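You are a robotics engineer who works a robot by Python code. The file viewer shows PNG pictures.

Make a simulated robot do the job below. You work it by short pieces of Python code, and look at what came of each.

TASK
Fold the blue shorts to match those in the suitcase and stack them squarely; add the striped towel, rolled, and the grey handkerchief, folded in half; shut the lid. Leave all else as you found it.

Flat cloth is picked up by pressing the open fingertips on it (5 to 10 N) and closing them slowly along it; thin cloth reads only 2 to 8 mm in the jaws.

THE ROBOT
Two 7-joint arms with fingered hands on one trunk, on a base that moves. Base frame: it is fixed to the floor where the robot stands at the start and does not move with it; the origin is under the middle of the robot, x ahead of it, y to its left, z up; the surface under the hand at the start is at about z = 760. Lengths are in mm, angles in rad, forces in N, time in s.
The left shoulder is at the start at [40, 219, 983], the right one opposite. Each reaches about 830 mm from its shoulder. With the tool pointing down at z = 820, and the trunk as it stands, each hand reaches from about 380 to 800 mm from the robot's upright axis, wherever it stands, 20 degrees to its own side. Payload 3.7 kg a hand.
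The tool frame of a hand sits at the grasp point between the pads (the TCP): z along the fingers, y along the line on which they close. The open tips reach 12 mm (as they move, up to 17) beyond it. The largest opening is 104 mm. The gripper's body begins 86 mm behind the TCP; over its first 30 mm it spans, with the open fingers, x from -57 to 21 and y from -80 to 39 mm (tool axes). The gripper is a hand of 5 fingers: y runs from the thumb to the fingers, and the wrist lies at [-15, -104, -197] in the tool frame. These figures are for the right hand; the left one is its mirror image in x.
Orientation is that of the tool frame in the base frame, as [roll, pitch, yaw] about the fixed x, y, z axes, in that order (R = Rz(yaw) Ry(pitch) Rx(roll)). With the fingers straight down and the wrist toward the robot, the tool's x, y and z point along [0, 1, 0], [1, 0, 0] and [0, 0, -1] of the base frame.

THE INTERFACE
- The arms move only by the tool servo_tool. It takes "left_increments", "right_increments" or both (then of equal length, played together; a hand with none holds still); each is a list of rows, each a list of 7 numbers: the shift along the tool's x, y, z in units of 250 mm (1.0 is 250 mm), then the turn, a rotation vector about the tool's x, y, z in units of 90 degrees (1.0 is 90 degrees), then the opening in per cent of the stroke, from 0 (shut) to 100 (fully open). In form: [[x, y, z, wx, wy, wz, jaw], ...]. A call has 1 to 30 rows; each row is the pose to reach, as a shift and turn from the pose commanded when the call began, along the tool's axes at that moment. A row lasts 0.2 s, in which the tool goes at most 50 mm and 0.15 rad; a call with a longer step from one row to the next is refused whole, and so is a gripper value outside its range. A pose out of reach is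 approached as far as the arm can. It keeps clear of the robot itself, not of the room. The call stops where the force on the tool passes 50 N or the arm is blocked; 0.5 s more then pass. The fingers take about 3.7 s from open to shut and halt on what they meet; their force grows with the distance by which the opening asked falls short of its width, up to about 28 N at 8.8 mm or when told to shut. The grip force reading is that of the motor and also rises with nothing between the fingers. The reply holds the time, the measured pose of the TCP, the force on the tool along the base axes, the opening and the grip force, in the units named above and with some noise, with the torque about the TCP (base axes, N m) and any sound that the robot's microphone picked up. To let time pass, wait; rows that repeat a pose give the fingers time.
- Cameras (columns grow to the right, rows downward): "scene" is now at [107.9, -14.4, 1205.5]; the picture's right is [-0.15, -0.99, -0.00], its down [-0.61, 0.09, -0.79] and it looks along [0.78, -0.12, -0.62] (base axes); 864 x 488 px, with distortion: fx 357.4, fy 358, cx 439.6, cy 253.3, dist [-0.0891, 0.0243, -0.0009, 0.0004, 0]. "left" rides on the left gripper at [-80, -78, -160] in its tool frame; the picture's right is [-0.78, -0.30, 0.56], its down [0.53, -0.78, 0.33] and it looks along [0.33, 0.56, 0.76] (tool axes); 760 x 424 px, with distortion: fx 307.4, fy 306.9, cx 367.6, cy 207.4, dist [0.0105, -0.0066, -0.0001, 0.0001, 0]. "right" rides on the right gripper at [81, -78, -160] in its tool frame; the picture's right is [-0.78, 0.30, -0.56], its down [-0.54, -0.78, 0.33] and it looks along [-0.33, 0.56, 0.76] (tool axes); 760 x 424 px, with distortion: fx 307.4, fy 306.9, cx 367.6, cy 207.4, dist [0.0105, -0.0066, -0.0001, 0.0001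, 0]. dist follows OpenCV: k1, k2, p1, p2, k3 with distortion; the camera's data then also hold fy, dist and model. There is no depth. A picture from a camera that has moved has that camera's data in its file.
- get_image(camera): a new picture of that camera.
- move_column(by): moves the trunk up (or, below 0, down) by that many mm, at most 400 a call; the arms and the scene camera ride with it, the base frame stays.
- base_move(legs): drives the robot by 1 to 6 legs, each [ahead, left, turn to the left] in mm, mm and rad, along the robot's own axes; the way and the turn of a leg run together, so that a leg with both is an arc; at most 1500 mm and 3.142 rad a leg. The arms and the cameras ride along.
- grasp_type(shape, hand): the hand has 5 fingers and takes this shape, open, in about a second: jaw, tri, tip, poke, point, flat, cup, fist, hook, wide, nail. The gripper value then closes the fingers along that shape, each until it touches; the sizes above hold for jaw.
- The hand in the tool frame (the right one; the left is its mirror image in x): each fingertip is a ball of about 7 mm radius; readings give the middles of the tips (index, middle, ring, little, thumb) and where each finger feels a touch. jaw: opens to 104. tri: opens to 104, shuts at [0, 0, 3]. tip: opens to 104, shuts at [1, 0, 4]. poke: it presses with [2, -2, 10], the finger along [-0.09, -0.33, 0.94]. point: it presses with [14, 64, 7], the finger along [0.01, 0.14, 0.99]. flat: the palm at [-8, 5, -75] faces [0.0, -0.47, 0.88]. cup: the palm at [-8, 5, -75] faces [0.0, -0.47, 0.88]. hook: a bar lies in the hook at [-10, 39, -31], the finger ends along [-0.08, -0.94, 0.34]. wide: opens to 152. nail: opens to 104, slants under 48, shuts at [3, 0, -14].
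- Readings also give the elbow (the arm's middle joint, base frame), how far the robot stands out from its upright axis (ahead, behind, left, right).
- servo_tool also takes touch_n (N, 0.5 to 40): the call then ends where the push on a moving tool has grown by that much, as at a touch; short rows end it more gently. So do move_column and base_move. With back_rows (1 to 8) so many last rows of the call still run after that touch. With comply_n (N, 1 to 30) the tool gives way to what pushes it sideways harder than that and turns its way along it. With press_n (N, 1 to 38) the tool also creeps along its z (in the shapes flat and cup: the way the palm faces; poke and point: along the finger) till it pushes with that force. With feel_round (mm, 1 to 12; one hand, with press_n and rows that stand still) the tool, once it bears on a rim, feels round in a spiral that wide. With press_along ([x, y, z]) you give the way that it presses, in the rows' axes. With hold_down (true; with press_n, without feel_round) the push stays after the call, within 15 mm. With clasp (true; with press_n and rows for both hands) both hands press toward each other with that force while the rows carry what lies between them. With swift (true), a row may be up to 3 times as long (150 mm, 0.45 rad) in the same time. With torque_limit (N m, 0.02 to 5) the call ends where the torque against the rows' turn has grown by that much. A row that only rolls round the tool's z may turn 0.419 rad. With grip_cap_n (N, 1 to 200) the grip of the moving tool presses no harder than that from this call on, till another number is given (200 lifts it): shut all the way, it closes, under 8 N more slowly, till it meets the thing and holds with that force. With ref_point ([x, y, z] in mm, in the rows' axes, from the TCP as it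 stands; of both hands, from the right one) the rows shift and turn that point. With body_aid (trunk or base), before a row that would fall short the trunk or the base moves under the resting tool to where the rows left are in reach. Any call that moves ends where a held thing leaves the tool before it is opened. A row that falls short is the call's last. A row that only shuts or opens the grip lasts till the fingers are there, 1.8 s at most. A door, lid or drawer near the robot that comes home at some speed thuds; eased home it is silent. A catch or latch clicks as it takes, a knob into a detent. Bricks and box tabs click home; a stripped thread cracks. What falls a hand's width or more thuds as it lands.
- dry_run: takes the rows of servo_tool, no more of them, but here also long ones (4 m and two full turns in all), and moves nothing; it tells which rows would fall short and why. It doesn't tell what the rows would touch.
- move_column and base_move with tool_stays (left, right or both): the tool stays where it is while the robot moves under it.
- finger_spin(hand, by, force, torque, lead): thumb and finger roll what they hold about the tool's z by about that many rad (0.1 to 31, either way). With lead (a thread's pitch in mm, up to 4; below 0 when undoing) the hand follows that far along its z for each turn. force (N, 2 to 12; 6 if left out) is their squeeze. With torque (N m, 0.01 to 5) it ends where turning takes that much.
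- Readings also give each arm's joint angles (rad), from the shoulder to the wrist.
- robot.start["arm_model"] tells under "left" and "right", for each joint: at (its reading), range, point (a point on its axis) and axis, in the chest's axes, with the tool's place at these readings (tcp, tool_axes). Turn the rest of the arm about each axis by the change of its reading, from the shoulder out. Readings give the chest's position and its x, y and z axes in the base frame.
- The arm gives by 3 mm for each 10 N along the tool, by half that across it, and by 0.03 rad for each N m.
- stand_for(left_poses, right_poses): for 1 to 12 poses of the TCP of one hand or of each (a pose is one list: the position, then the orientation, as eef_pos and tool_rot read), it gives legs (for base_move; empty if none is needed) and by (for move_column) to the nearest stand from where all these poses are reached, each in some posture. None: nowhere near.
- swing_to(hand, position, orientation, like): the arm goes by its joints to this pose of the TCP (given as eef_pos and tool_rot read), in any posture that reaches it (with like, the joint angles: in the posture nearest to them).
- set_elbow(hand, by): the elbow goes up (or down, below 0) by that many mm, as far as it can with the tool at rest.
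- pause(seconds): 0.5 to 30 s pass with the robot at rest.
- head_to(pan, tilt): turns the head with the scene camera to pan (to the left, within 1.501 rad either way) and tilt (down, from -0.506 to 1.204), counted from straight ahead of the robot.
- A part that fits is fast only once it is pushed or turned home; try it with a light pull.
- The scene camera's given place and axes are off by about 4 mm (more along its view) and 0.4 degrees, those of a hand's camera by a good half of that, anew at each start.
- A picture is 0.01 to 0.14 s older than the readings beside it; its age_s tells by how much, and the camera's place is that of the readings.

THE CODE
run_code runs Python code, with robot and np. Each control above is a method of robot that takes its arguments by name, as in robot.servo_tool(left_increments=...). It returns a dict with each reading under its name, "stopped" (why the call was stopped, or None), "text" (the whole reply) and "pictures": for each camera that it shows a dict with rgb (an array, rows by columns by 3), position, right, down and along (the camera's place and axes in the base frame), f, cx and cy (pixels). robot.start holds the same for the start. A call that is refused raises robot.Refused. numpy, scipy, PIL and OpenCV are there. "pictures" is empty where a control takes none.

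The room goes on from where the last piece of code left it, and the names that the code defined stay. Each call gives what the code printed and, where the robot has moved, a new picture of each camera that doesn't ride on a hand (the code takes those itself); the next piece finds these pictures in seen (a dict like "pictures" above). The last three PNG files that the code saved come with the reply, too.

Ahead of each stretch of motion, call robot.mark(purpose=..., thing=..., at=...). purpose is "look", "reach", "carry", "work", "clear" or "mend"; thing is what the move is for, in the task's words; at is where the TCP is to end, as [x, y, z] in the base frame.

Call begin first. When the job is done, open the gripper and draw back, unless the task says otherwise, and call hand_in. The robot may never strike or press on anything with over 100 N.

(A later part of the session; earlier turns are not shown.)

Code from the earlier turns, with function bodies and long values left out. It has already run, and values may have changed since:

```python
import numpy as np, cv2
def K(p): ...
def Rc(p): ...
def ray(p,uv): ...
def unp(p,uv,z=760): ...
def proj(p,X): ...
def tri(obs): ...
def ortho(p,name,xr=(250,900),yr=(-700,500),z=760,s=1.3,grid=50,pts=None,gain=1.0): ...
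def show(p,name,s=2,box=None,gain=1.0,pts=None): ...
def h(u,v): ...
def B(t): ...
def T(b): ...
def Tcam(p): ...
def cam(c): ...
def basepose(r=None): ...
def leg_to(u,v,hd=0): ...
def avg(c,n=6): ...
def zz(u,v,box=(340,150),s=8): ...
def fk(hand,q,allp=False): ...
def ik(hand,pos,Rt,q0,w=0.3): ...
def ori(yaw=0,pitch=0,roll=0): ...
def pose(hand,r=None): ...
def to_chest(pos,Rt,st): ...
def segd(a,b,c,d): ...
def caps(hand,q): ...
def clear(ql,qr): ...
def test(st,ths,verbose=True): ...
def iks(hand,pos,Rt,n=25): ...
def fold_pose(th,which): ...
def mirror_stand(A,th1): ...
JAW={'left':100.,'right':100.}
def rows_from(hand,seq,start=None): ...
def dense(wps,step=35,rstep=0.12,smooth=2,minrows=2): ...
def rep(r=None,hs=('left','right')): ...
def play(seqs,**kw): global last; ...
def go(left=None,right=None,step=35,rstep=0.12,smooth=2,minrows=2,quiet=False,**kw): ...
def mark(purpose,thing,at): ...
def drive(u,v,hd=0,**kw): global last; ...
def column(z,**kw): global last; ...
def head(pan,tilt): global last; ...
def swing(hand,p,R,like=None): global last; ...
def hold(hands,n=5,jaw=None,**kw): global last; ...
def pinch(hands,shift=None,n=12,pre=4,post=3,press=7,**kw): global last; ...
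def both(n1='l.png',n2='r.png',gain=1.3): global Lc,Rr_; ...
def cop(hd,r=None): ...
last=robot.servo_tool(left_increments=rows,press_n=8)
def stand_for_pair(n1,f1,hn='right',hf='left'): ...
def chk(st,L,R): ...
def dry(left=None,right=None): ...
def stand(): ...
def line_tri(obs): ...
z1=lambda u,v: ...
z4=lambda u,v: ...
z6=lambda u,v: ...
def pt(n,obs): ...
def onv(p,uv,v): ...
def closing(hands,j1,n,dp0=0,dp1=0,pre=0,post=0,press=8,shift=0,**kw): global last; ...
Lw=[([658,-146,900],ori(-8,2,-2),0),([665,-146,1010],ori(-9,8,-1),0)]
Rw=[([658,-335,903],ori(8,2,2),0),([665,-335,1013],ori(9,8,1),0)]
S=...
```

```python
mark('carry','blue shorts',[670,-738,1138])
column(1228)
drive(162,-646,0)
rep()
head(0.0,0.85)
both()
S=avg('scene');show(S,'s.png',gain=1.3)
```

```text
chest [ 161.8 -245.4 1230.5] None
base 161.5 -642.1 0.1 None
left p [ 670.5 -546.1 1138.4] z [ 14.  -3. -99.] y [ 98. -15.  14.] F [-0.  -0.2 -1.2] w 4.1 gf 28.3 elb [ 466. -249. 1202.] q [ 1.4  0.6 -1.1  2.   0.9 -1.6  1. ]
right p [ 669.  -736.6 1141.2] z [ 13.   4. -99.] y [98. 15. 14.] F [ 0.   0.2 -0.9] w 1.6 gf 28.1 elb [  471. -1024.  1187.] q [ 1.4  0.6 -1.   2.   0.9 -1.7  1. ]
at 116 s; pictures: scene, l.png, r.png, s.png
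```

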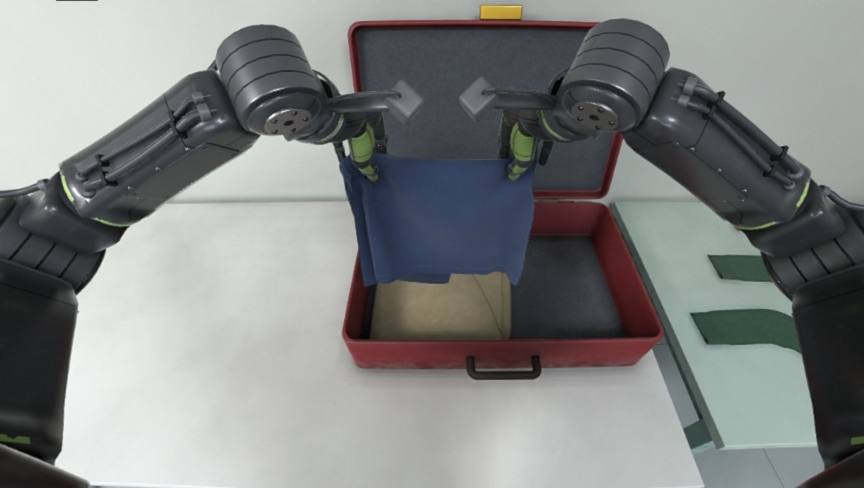

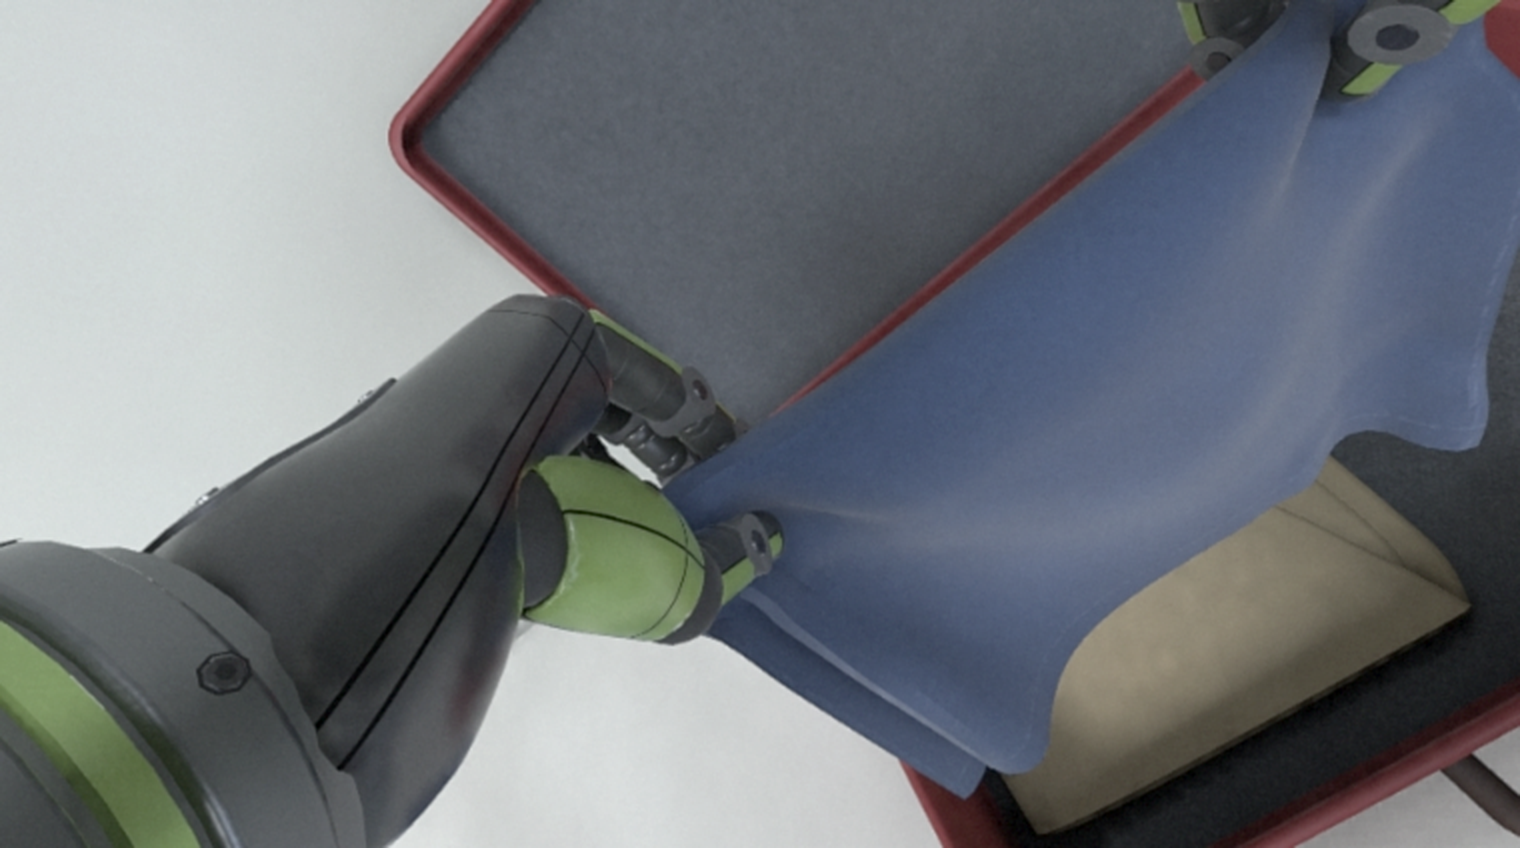

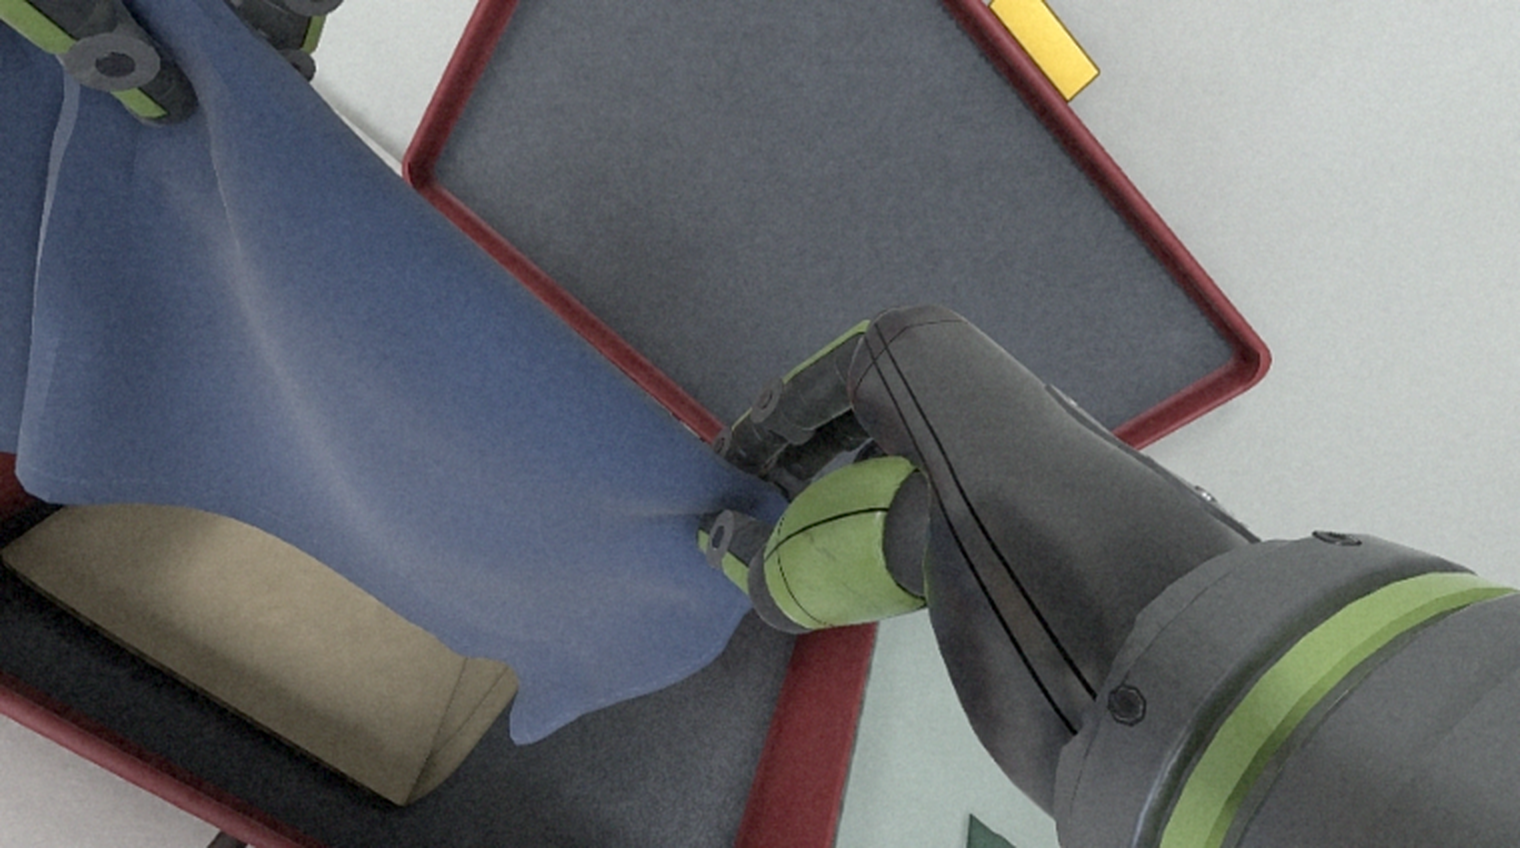

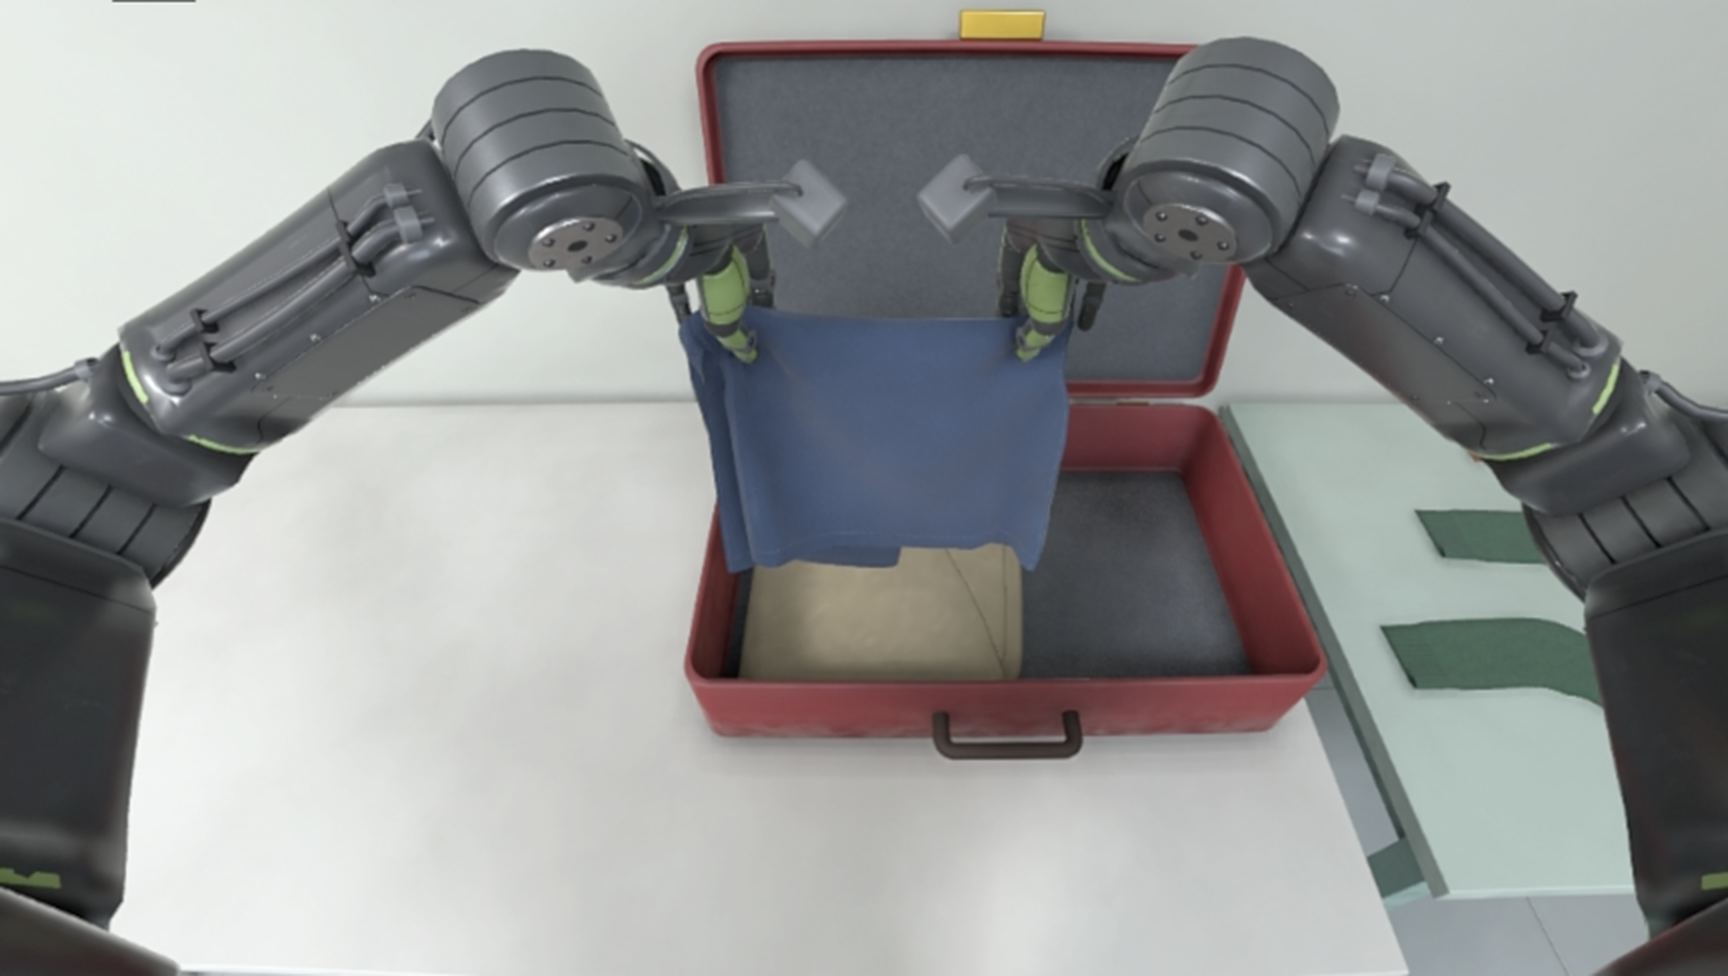

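```python
S7=S;L7=Lc;R7=Rr_
def onu(p,uv,u):
    d=ray(p,uv);o=np.array(p['position']);return o+d*(u-o[0])/d[0]
pt('tan near R',[(L7,h(1471,606)),(R7,h(404,805))])
pt('tan near L',[(L7,h(1040,834)),(R7,h(0,552))])
print('tan at 780: L',unp(L7,h(1040,834),780),unp(L7,h(1471,606),780),'R',unp(R7,h(404,805),780),'S',unp(S7,h(738,676),780),unp(S7,h(1004,676),780))
pt('hem top R',[(S7,h(1031,569)),(L7,h(1478,448)),(R7,h(522,744))])
pt('hem low L',[(S7,h(729,572)),(L7,h(965,797))])
for u in (660,680,700): print('waist',onu(S7,h(897,566),u),'ridge',onu(S7,h(880,318),u),onu(S7,h(680,330),u),onu(S7,h(1072,325),u))
print('front rim',unp(S7,h(1000,680),877),'left rim',unp(S7,h(700,600),877),unp(S7,h(707,600),877),'right',unp(S7,h(1290,600),877))
pt('latch',[(S7,h(1045,10)),(R7,h(1100,72))]);pt('latch',[(S7,h(1043,39)),(R7,h(1070,101))])
```

```text
tan near R [ 597.2 -754.1  815.4] [4.9 4.9]
tan near L [ 604.8 -502.2  814.8] [4.5 4.5]
tan at 780: L [ 603.3 -493.8  780. ] [ 594.8 -764.1  780. ] R [ 605.3 -761.   780. ] S [ 611.7 -497.8  780. ] [ 611.8 -769.3  780. ]
hem top R [ 630.6 -769.6  936.6] [4.4 5.9 5.1]
hem low L [ 611.6 -516.2  961.3] [2. 2.]
waist [ 660.  -658.5  903.6] ridge [ 660.  -642.7 1172.2] [ 660.  -510.7 1163.9] [ 660.  -768.5 1167.6]
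waist [ 680.  -659.4  876.5] ridge [ 680.  -642.7 1158.7] [ 680.  -504.1 1149.9] [ 680.  -774.9 1153.8]
waist [ 700.  -660.2  849.4] ridge [ 700.  -642.7 1145.2] [ 700.  -497.4 1136. ] [ 700.  -781.3 1140.1]
front rim [ 557.  -746.7  877. ] left rim [ 639.6 -473.1  877. ] [ 639.6 -479.8  877. ] right [  636.8 -1036.7   877. ]
latch [1085.4 -804.8 1250.2] [2.2 2.2]
latch [1065.7 -802.5 1229.3] [2.6 2.6]
at 116 s; pictures: none, as the robot has not moved
```

```python
VL,VR=-546,-736.5
def pair(u,z,pitch,yaw=9,j=0,dv=0):
    return ([u,VL+dv,z],ori(-yaw,pitch,-1),j),([u,VR+dv,z+3],ori(yaw,pitch,1),j)
def gop(lst,check=True,**kw):
    Lw=[a for a,b in lst];Rw=[b for a,b in lst]
    if (not check) or dry(left=Lw,right=Rw): return go(left=Lw,right=Rw,**kw)
mark('carry','blue shorts',[882,VR,1028])
gop([pair(760,1110,12),pair(830,1055,18),pair(882,1026,25)],step=20)
both()
S=avg('scene');show(S,'z.png',s=4,box=(300,100,620,380),gain=1.8)
```

```text
every row is in reach
left p [ 881.7 -547.4 1025.9] z [ 41.  -9. -91.] y [ 90. -14.  42.] F [-0.4  0.1 -1.4] w 4.1 gf 28.0 elb [ 483. -310. 1135.] q [ 1.2  0.4 -1.2  1.3  0.5 -0.8  0.9]
right p [ 882.7 -737.  1029. ] z [ 42.   8. -90.] y [89. 14. 43.] F [ 0.2  0.1 -1. ] w 1.6 gf 28.2 elb [ 481. -969. 1125.] q [ 1.2  0.4 -1.1  1.3  0.4 -0.9  0.8]
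left joints allow a turn about the tool's z of: [0.524, -1.571]
right joints allow a turn about the tool's z of: [1.571, -0.524]
at 121 s; pictures: scene, l.png, r.png, z.png
```

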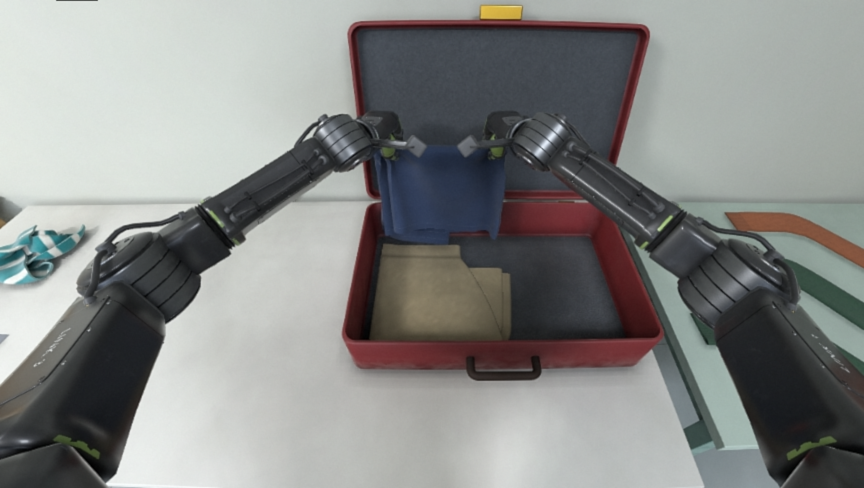

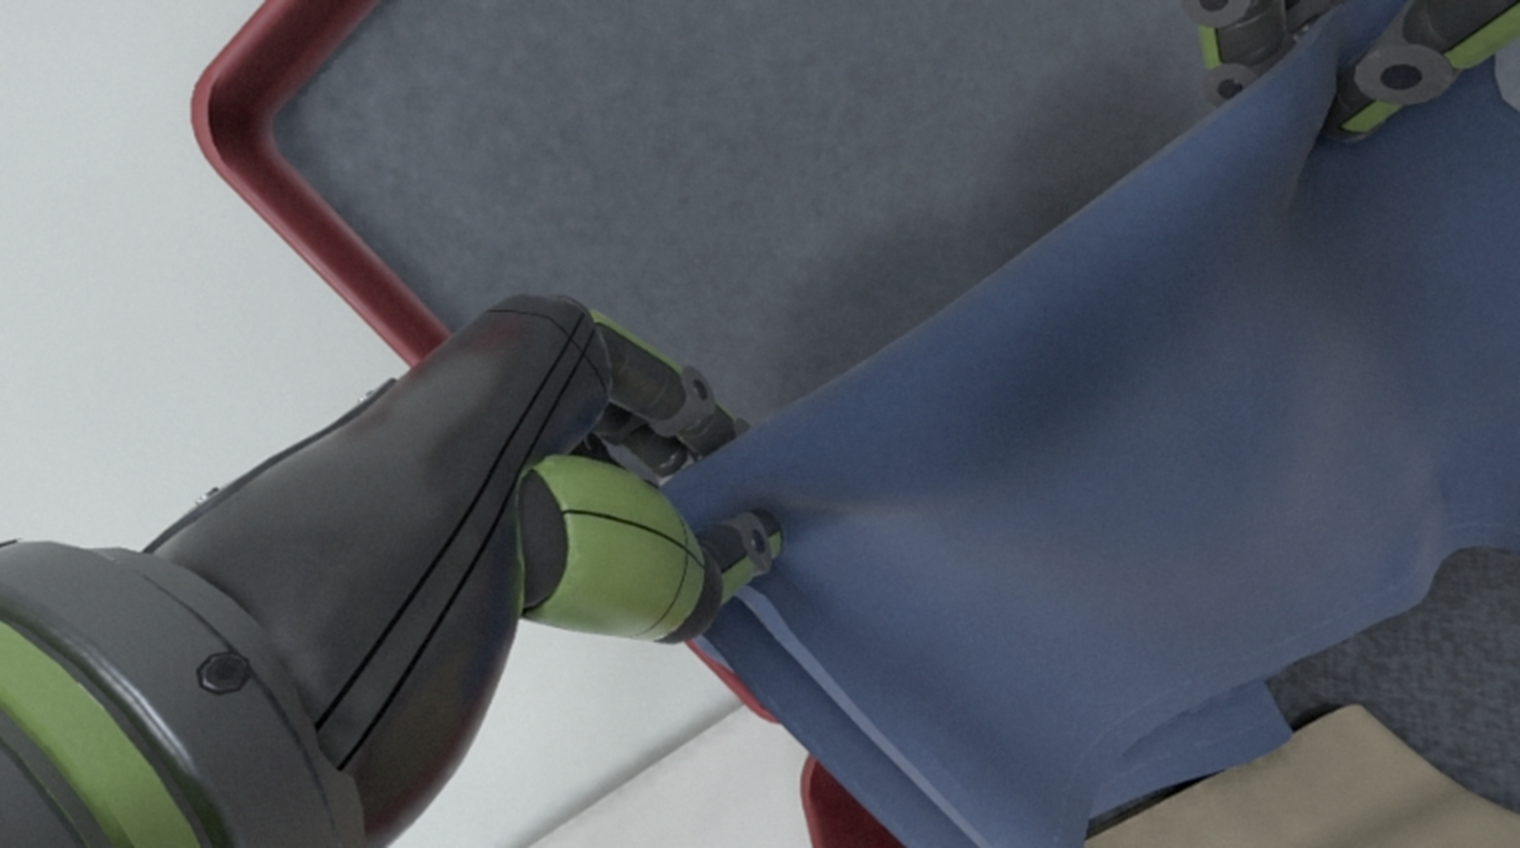

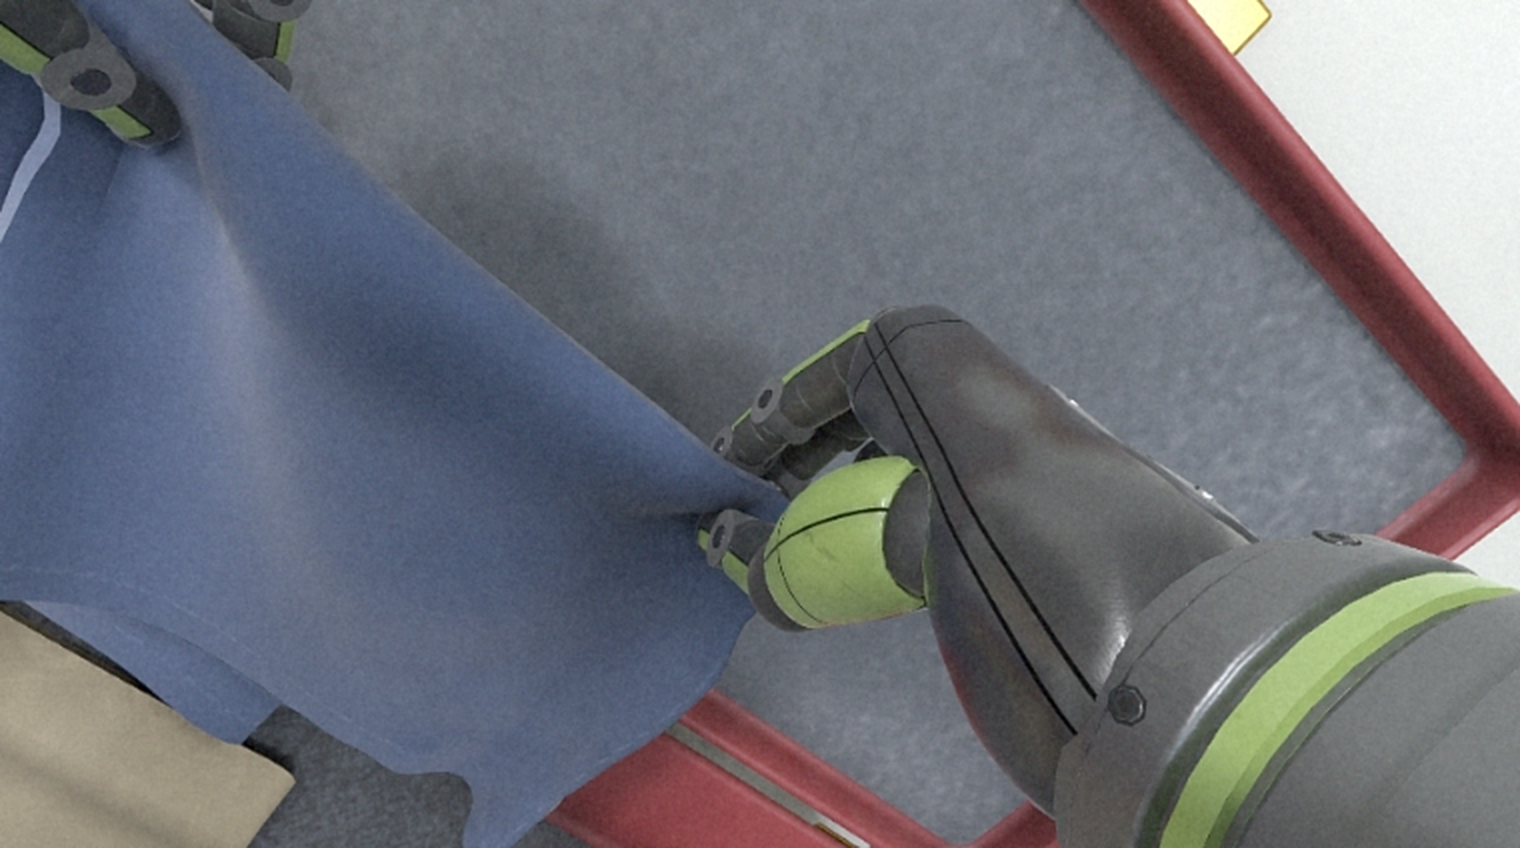

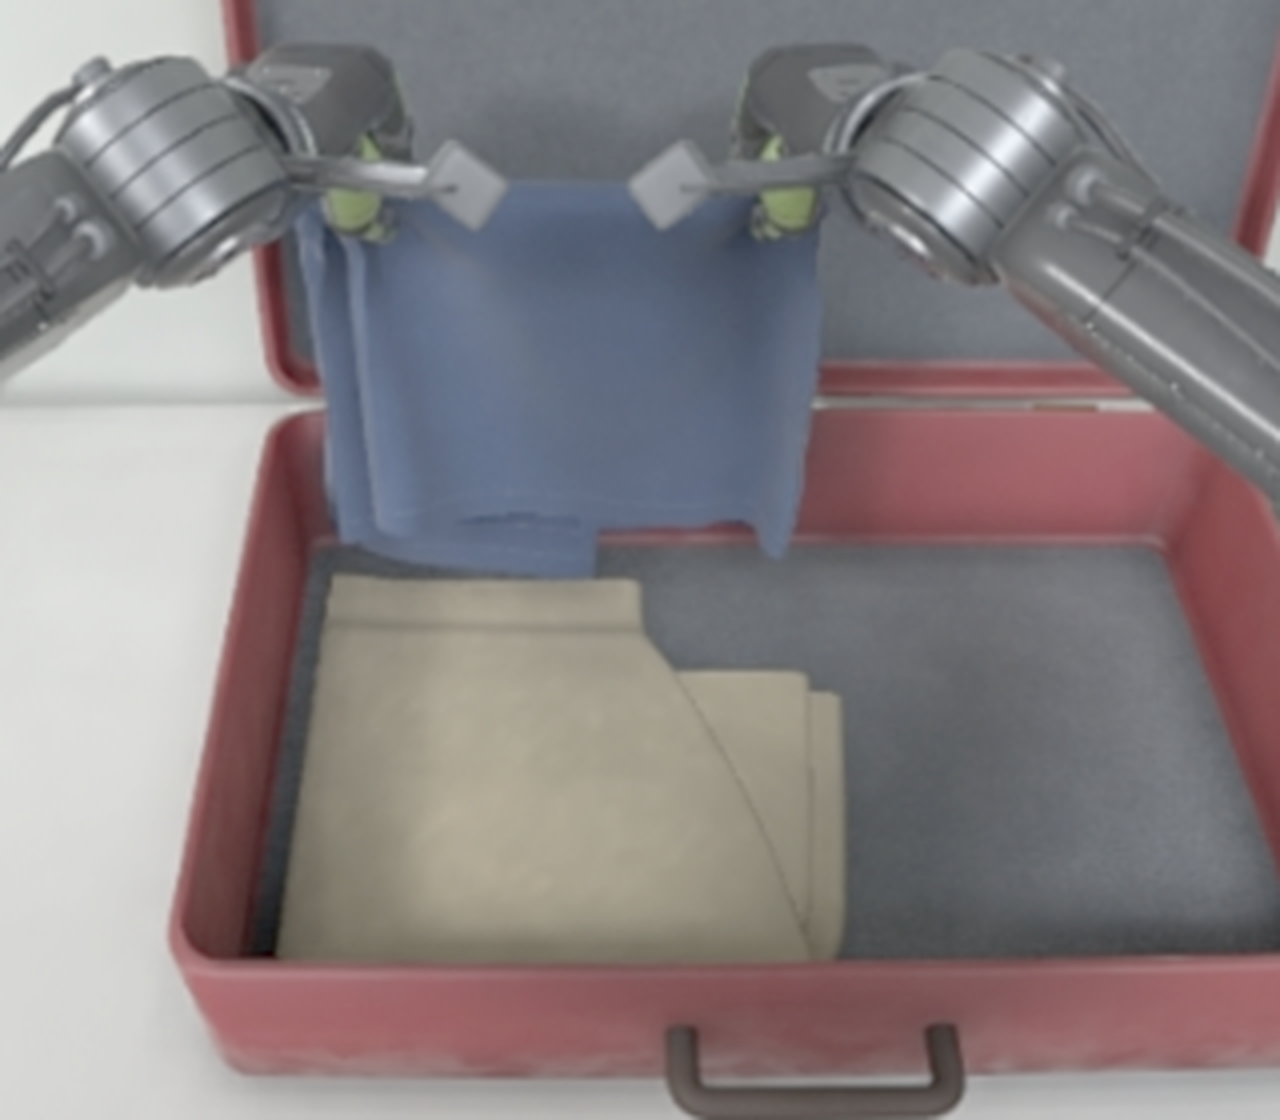

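```python
zs=lambda u,v: zz(u,v,(300,100),4)
pt('blue waist R',[(S,zs(594,577)),(Lc,h(1293,735)),(Rr_,h(240,744))])
pt('tan waist R',[(S,zs(640,580)),(Lc,h(1360,705)),(Rr_,h(295,778))])
print(unp(S,zs(640,580),780),unp(S,zs(330,576),780))
pt('hem R',[(S,zs(775,558)),(Rr_,h(480,855))])
print(onu(S,zs(345,543),850),onu(S,zs(345,543),830))
```

```text
blue waist R [ 861.3 -656.9  792.3] [6.6 6.1 6.2]
tan waist R [ 861.2 -684.9  788.8] [7.  6.4 6.6]
[ 869.8 -692.6  780. ] [ 873.3 -498.3  780. ]
hem R [ 872.1 -773.5  796.8] [1.9 1.9]
[ 850.  -516.2  833.9] [ 830.  -520.5  854.7]
at 121 s; pictures: none, as the robot has not moved
```

```python
mark('carry','blue shorts',[770,VR,925])
gop([pair(900,1020,27),pair(884,988,27),pair(846,962,26),pair(800,942,23),pair(765,920,19)],step=12,smooth=1)
both()
S=avg('scene');show(S,'z.png',s=4,box=(300,100,620,380),gain=1.8)
```

```text
every row is in reach
left p [ 765.8 -545.2  919.5] z [ 32.  -6. -94.] y [ 93. -14.  33.] F [-0.2 -0.2 -1. ] w 3.8 gf 27.9 elb [ 428. -268. 1071.] q [ 0.9  0.6 -1.2  1.7  0.2 -1.   1.1]
right p [ 763.7 -736.2  923.5] z [ 32.   7. -95.] y [94. 14. 33.] F [ 0.3  0.6 -1.1] w 1.6 gf 28.0 elb [  424. -1012.  1063.] q [ 0.9  0.6 -1.1  1.7  0.2 -1.   1. ]
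left joints allow a turn about the tool's z of: [0.698, -2.793]
right joints allow a turn about the tool's z of: [2.793, -0.698]
at 125 s; pictures: scene, l.png, r.png, z.png
```

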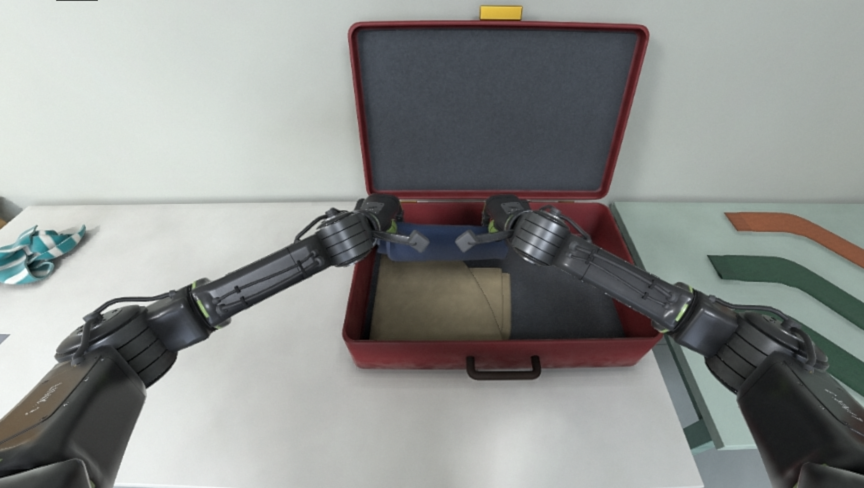

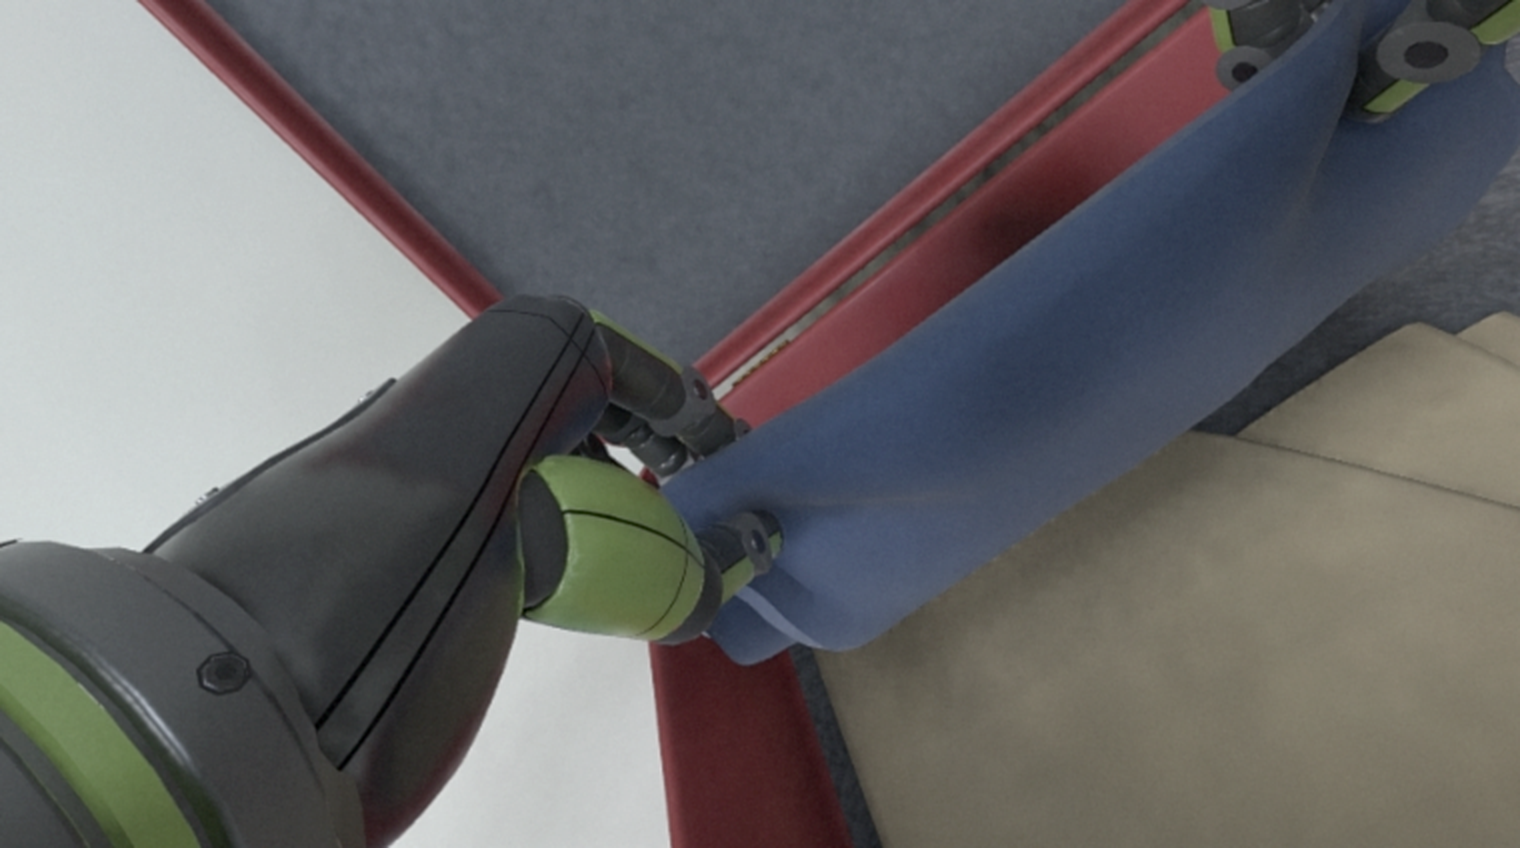

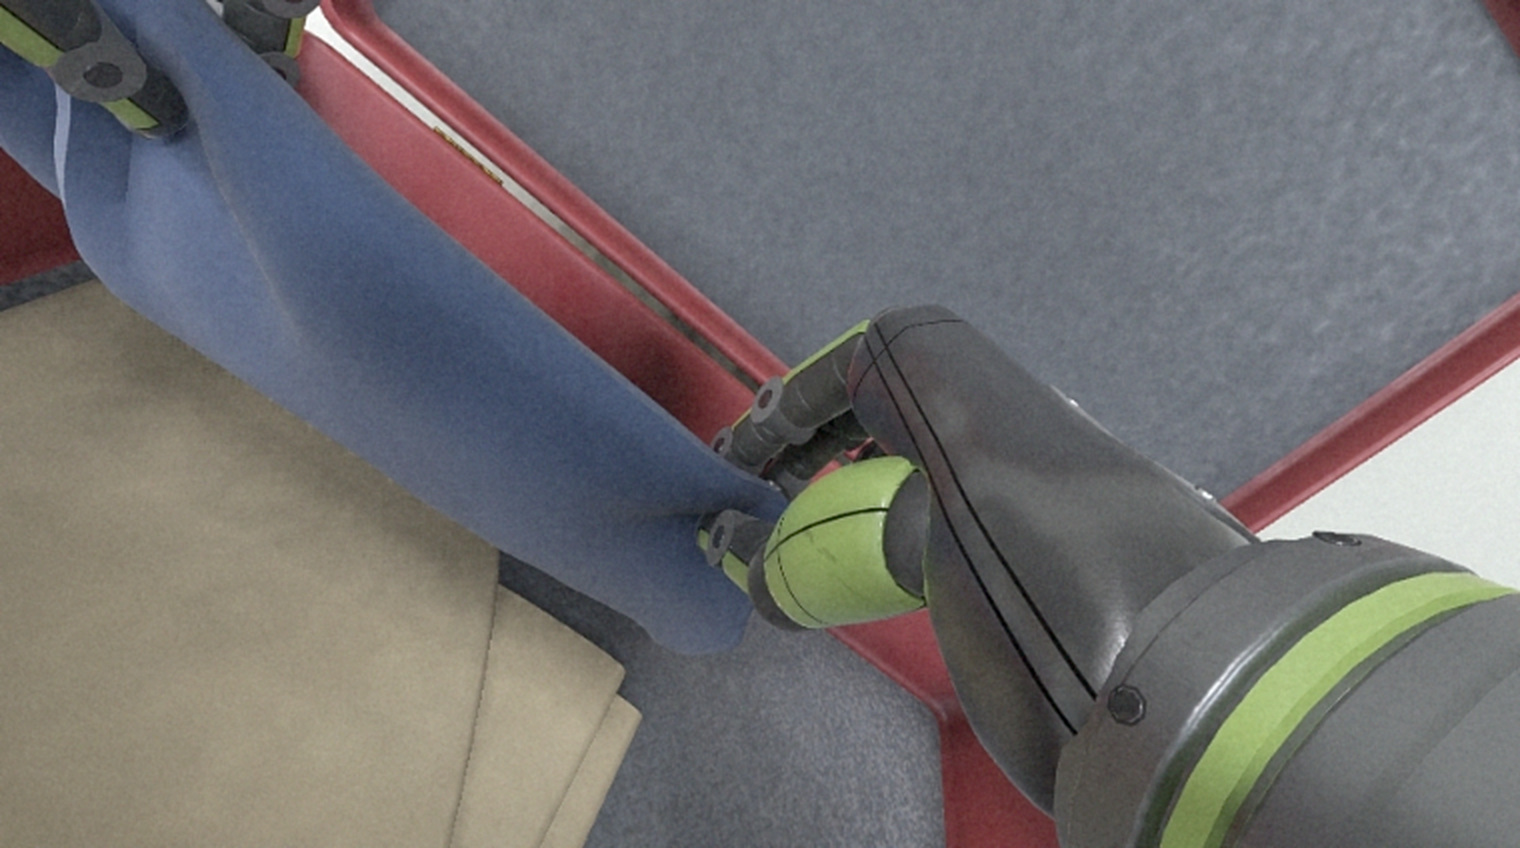

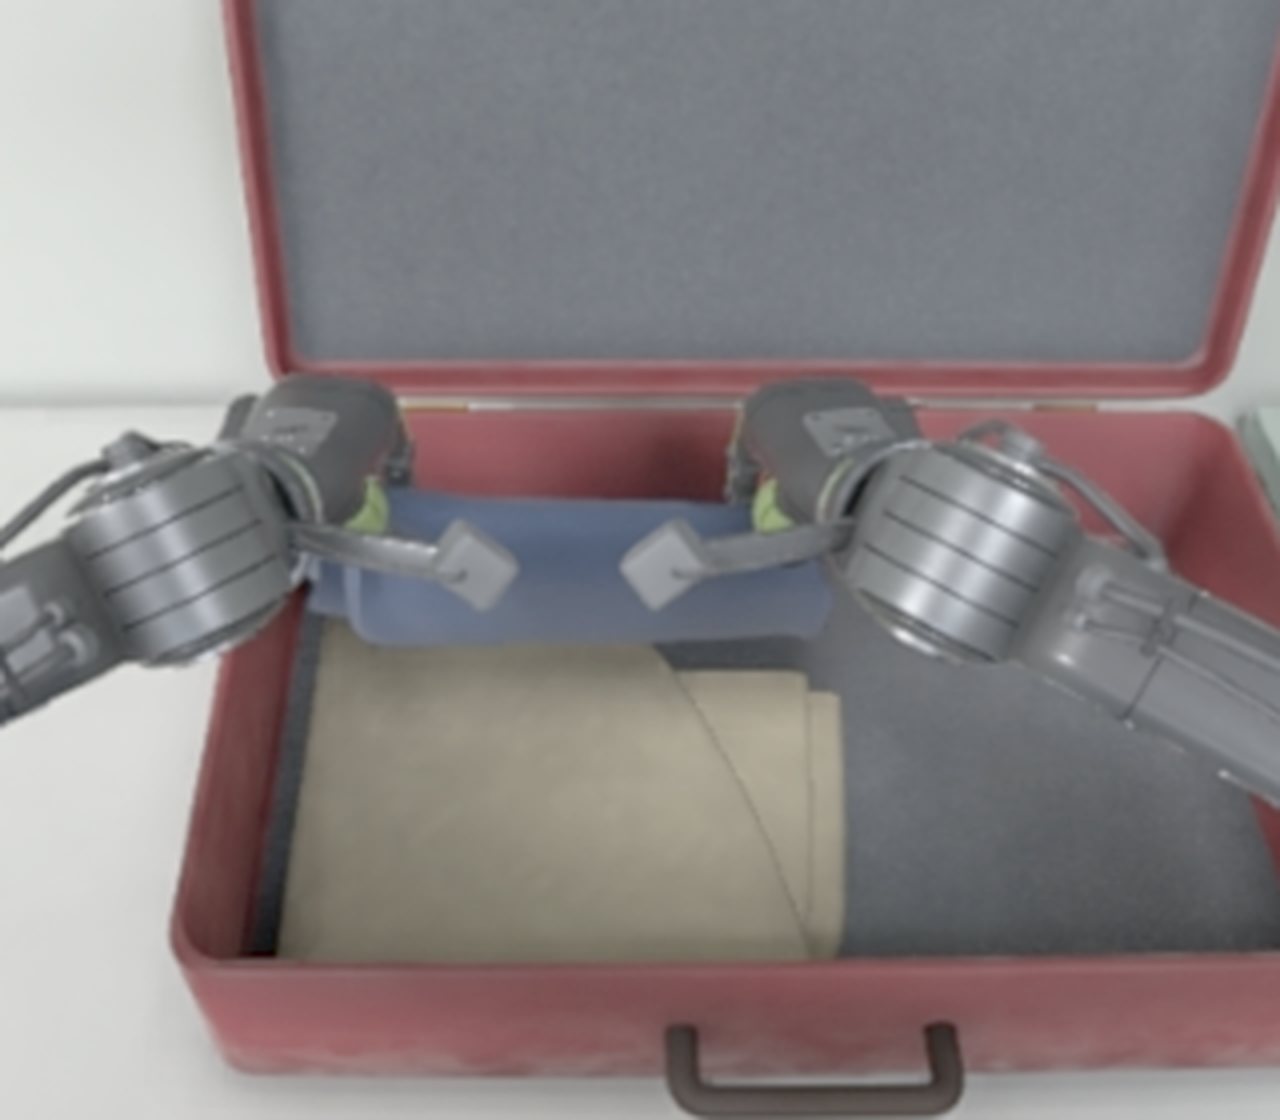

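```python
mark('carry','blue shorts',[648,VR,832])
gop([pair(705,875,11,dv=-2),pair(648,830,3,dv=-3)],step=12,smooth=1,touch_n=6)
both()
S=avg('scene');show(S,'z.png',s=4,box=(300,140,620,400),gain=1.8)
```

```text
every row is in reach
left p [ 647.7 -549.2  830.2] z [   6.   -3. -100.] y [ 99. -15.   6.] F [ 1.  -0.4 -0.2] w 3.8 gf 27.7 elb [ 398. -254. 1047.] q [ 0.8  0.6 -1.3  1.8  0.3 -1.2  1.1]
right p [ 648.7 -740.   832.4] z [   5.    2. -100.] y [99. 16.  6.] F [ 0.7  0.5 -0.3] w 1.6 gf 27.9 elb [  388. -1030.  1037.] q [ 0.7  0.6 -1.2  1.8  0.3 -1.2  1.1]
left joints allow a turn about the tool's z of: [3.665, -2.269]
right joints allow a turn about the tool's z of: [1.222, -3.665]
at 132 s; pictures: scene, l.png, r.png, z.png
```

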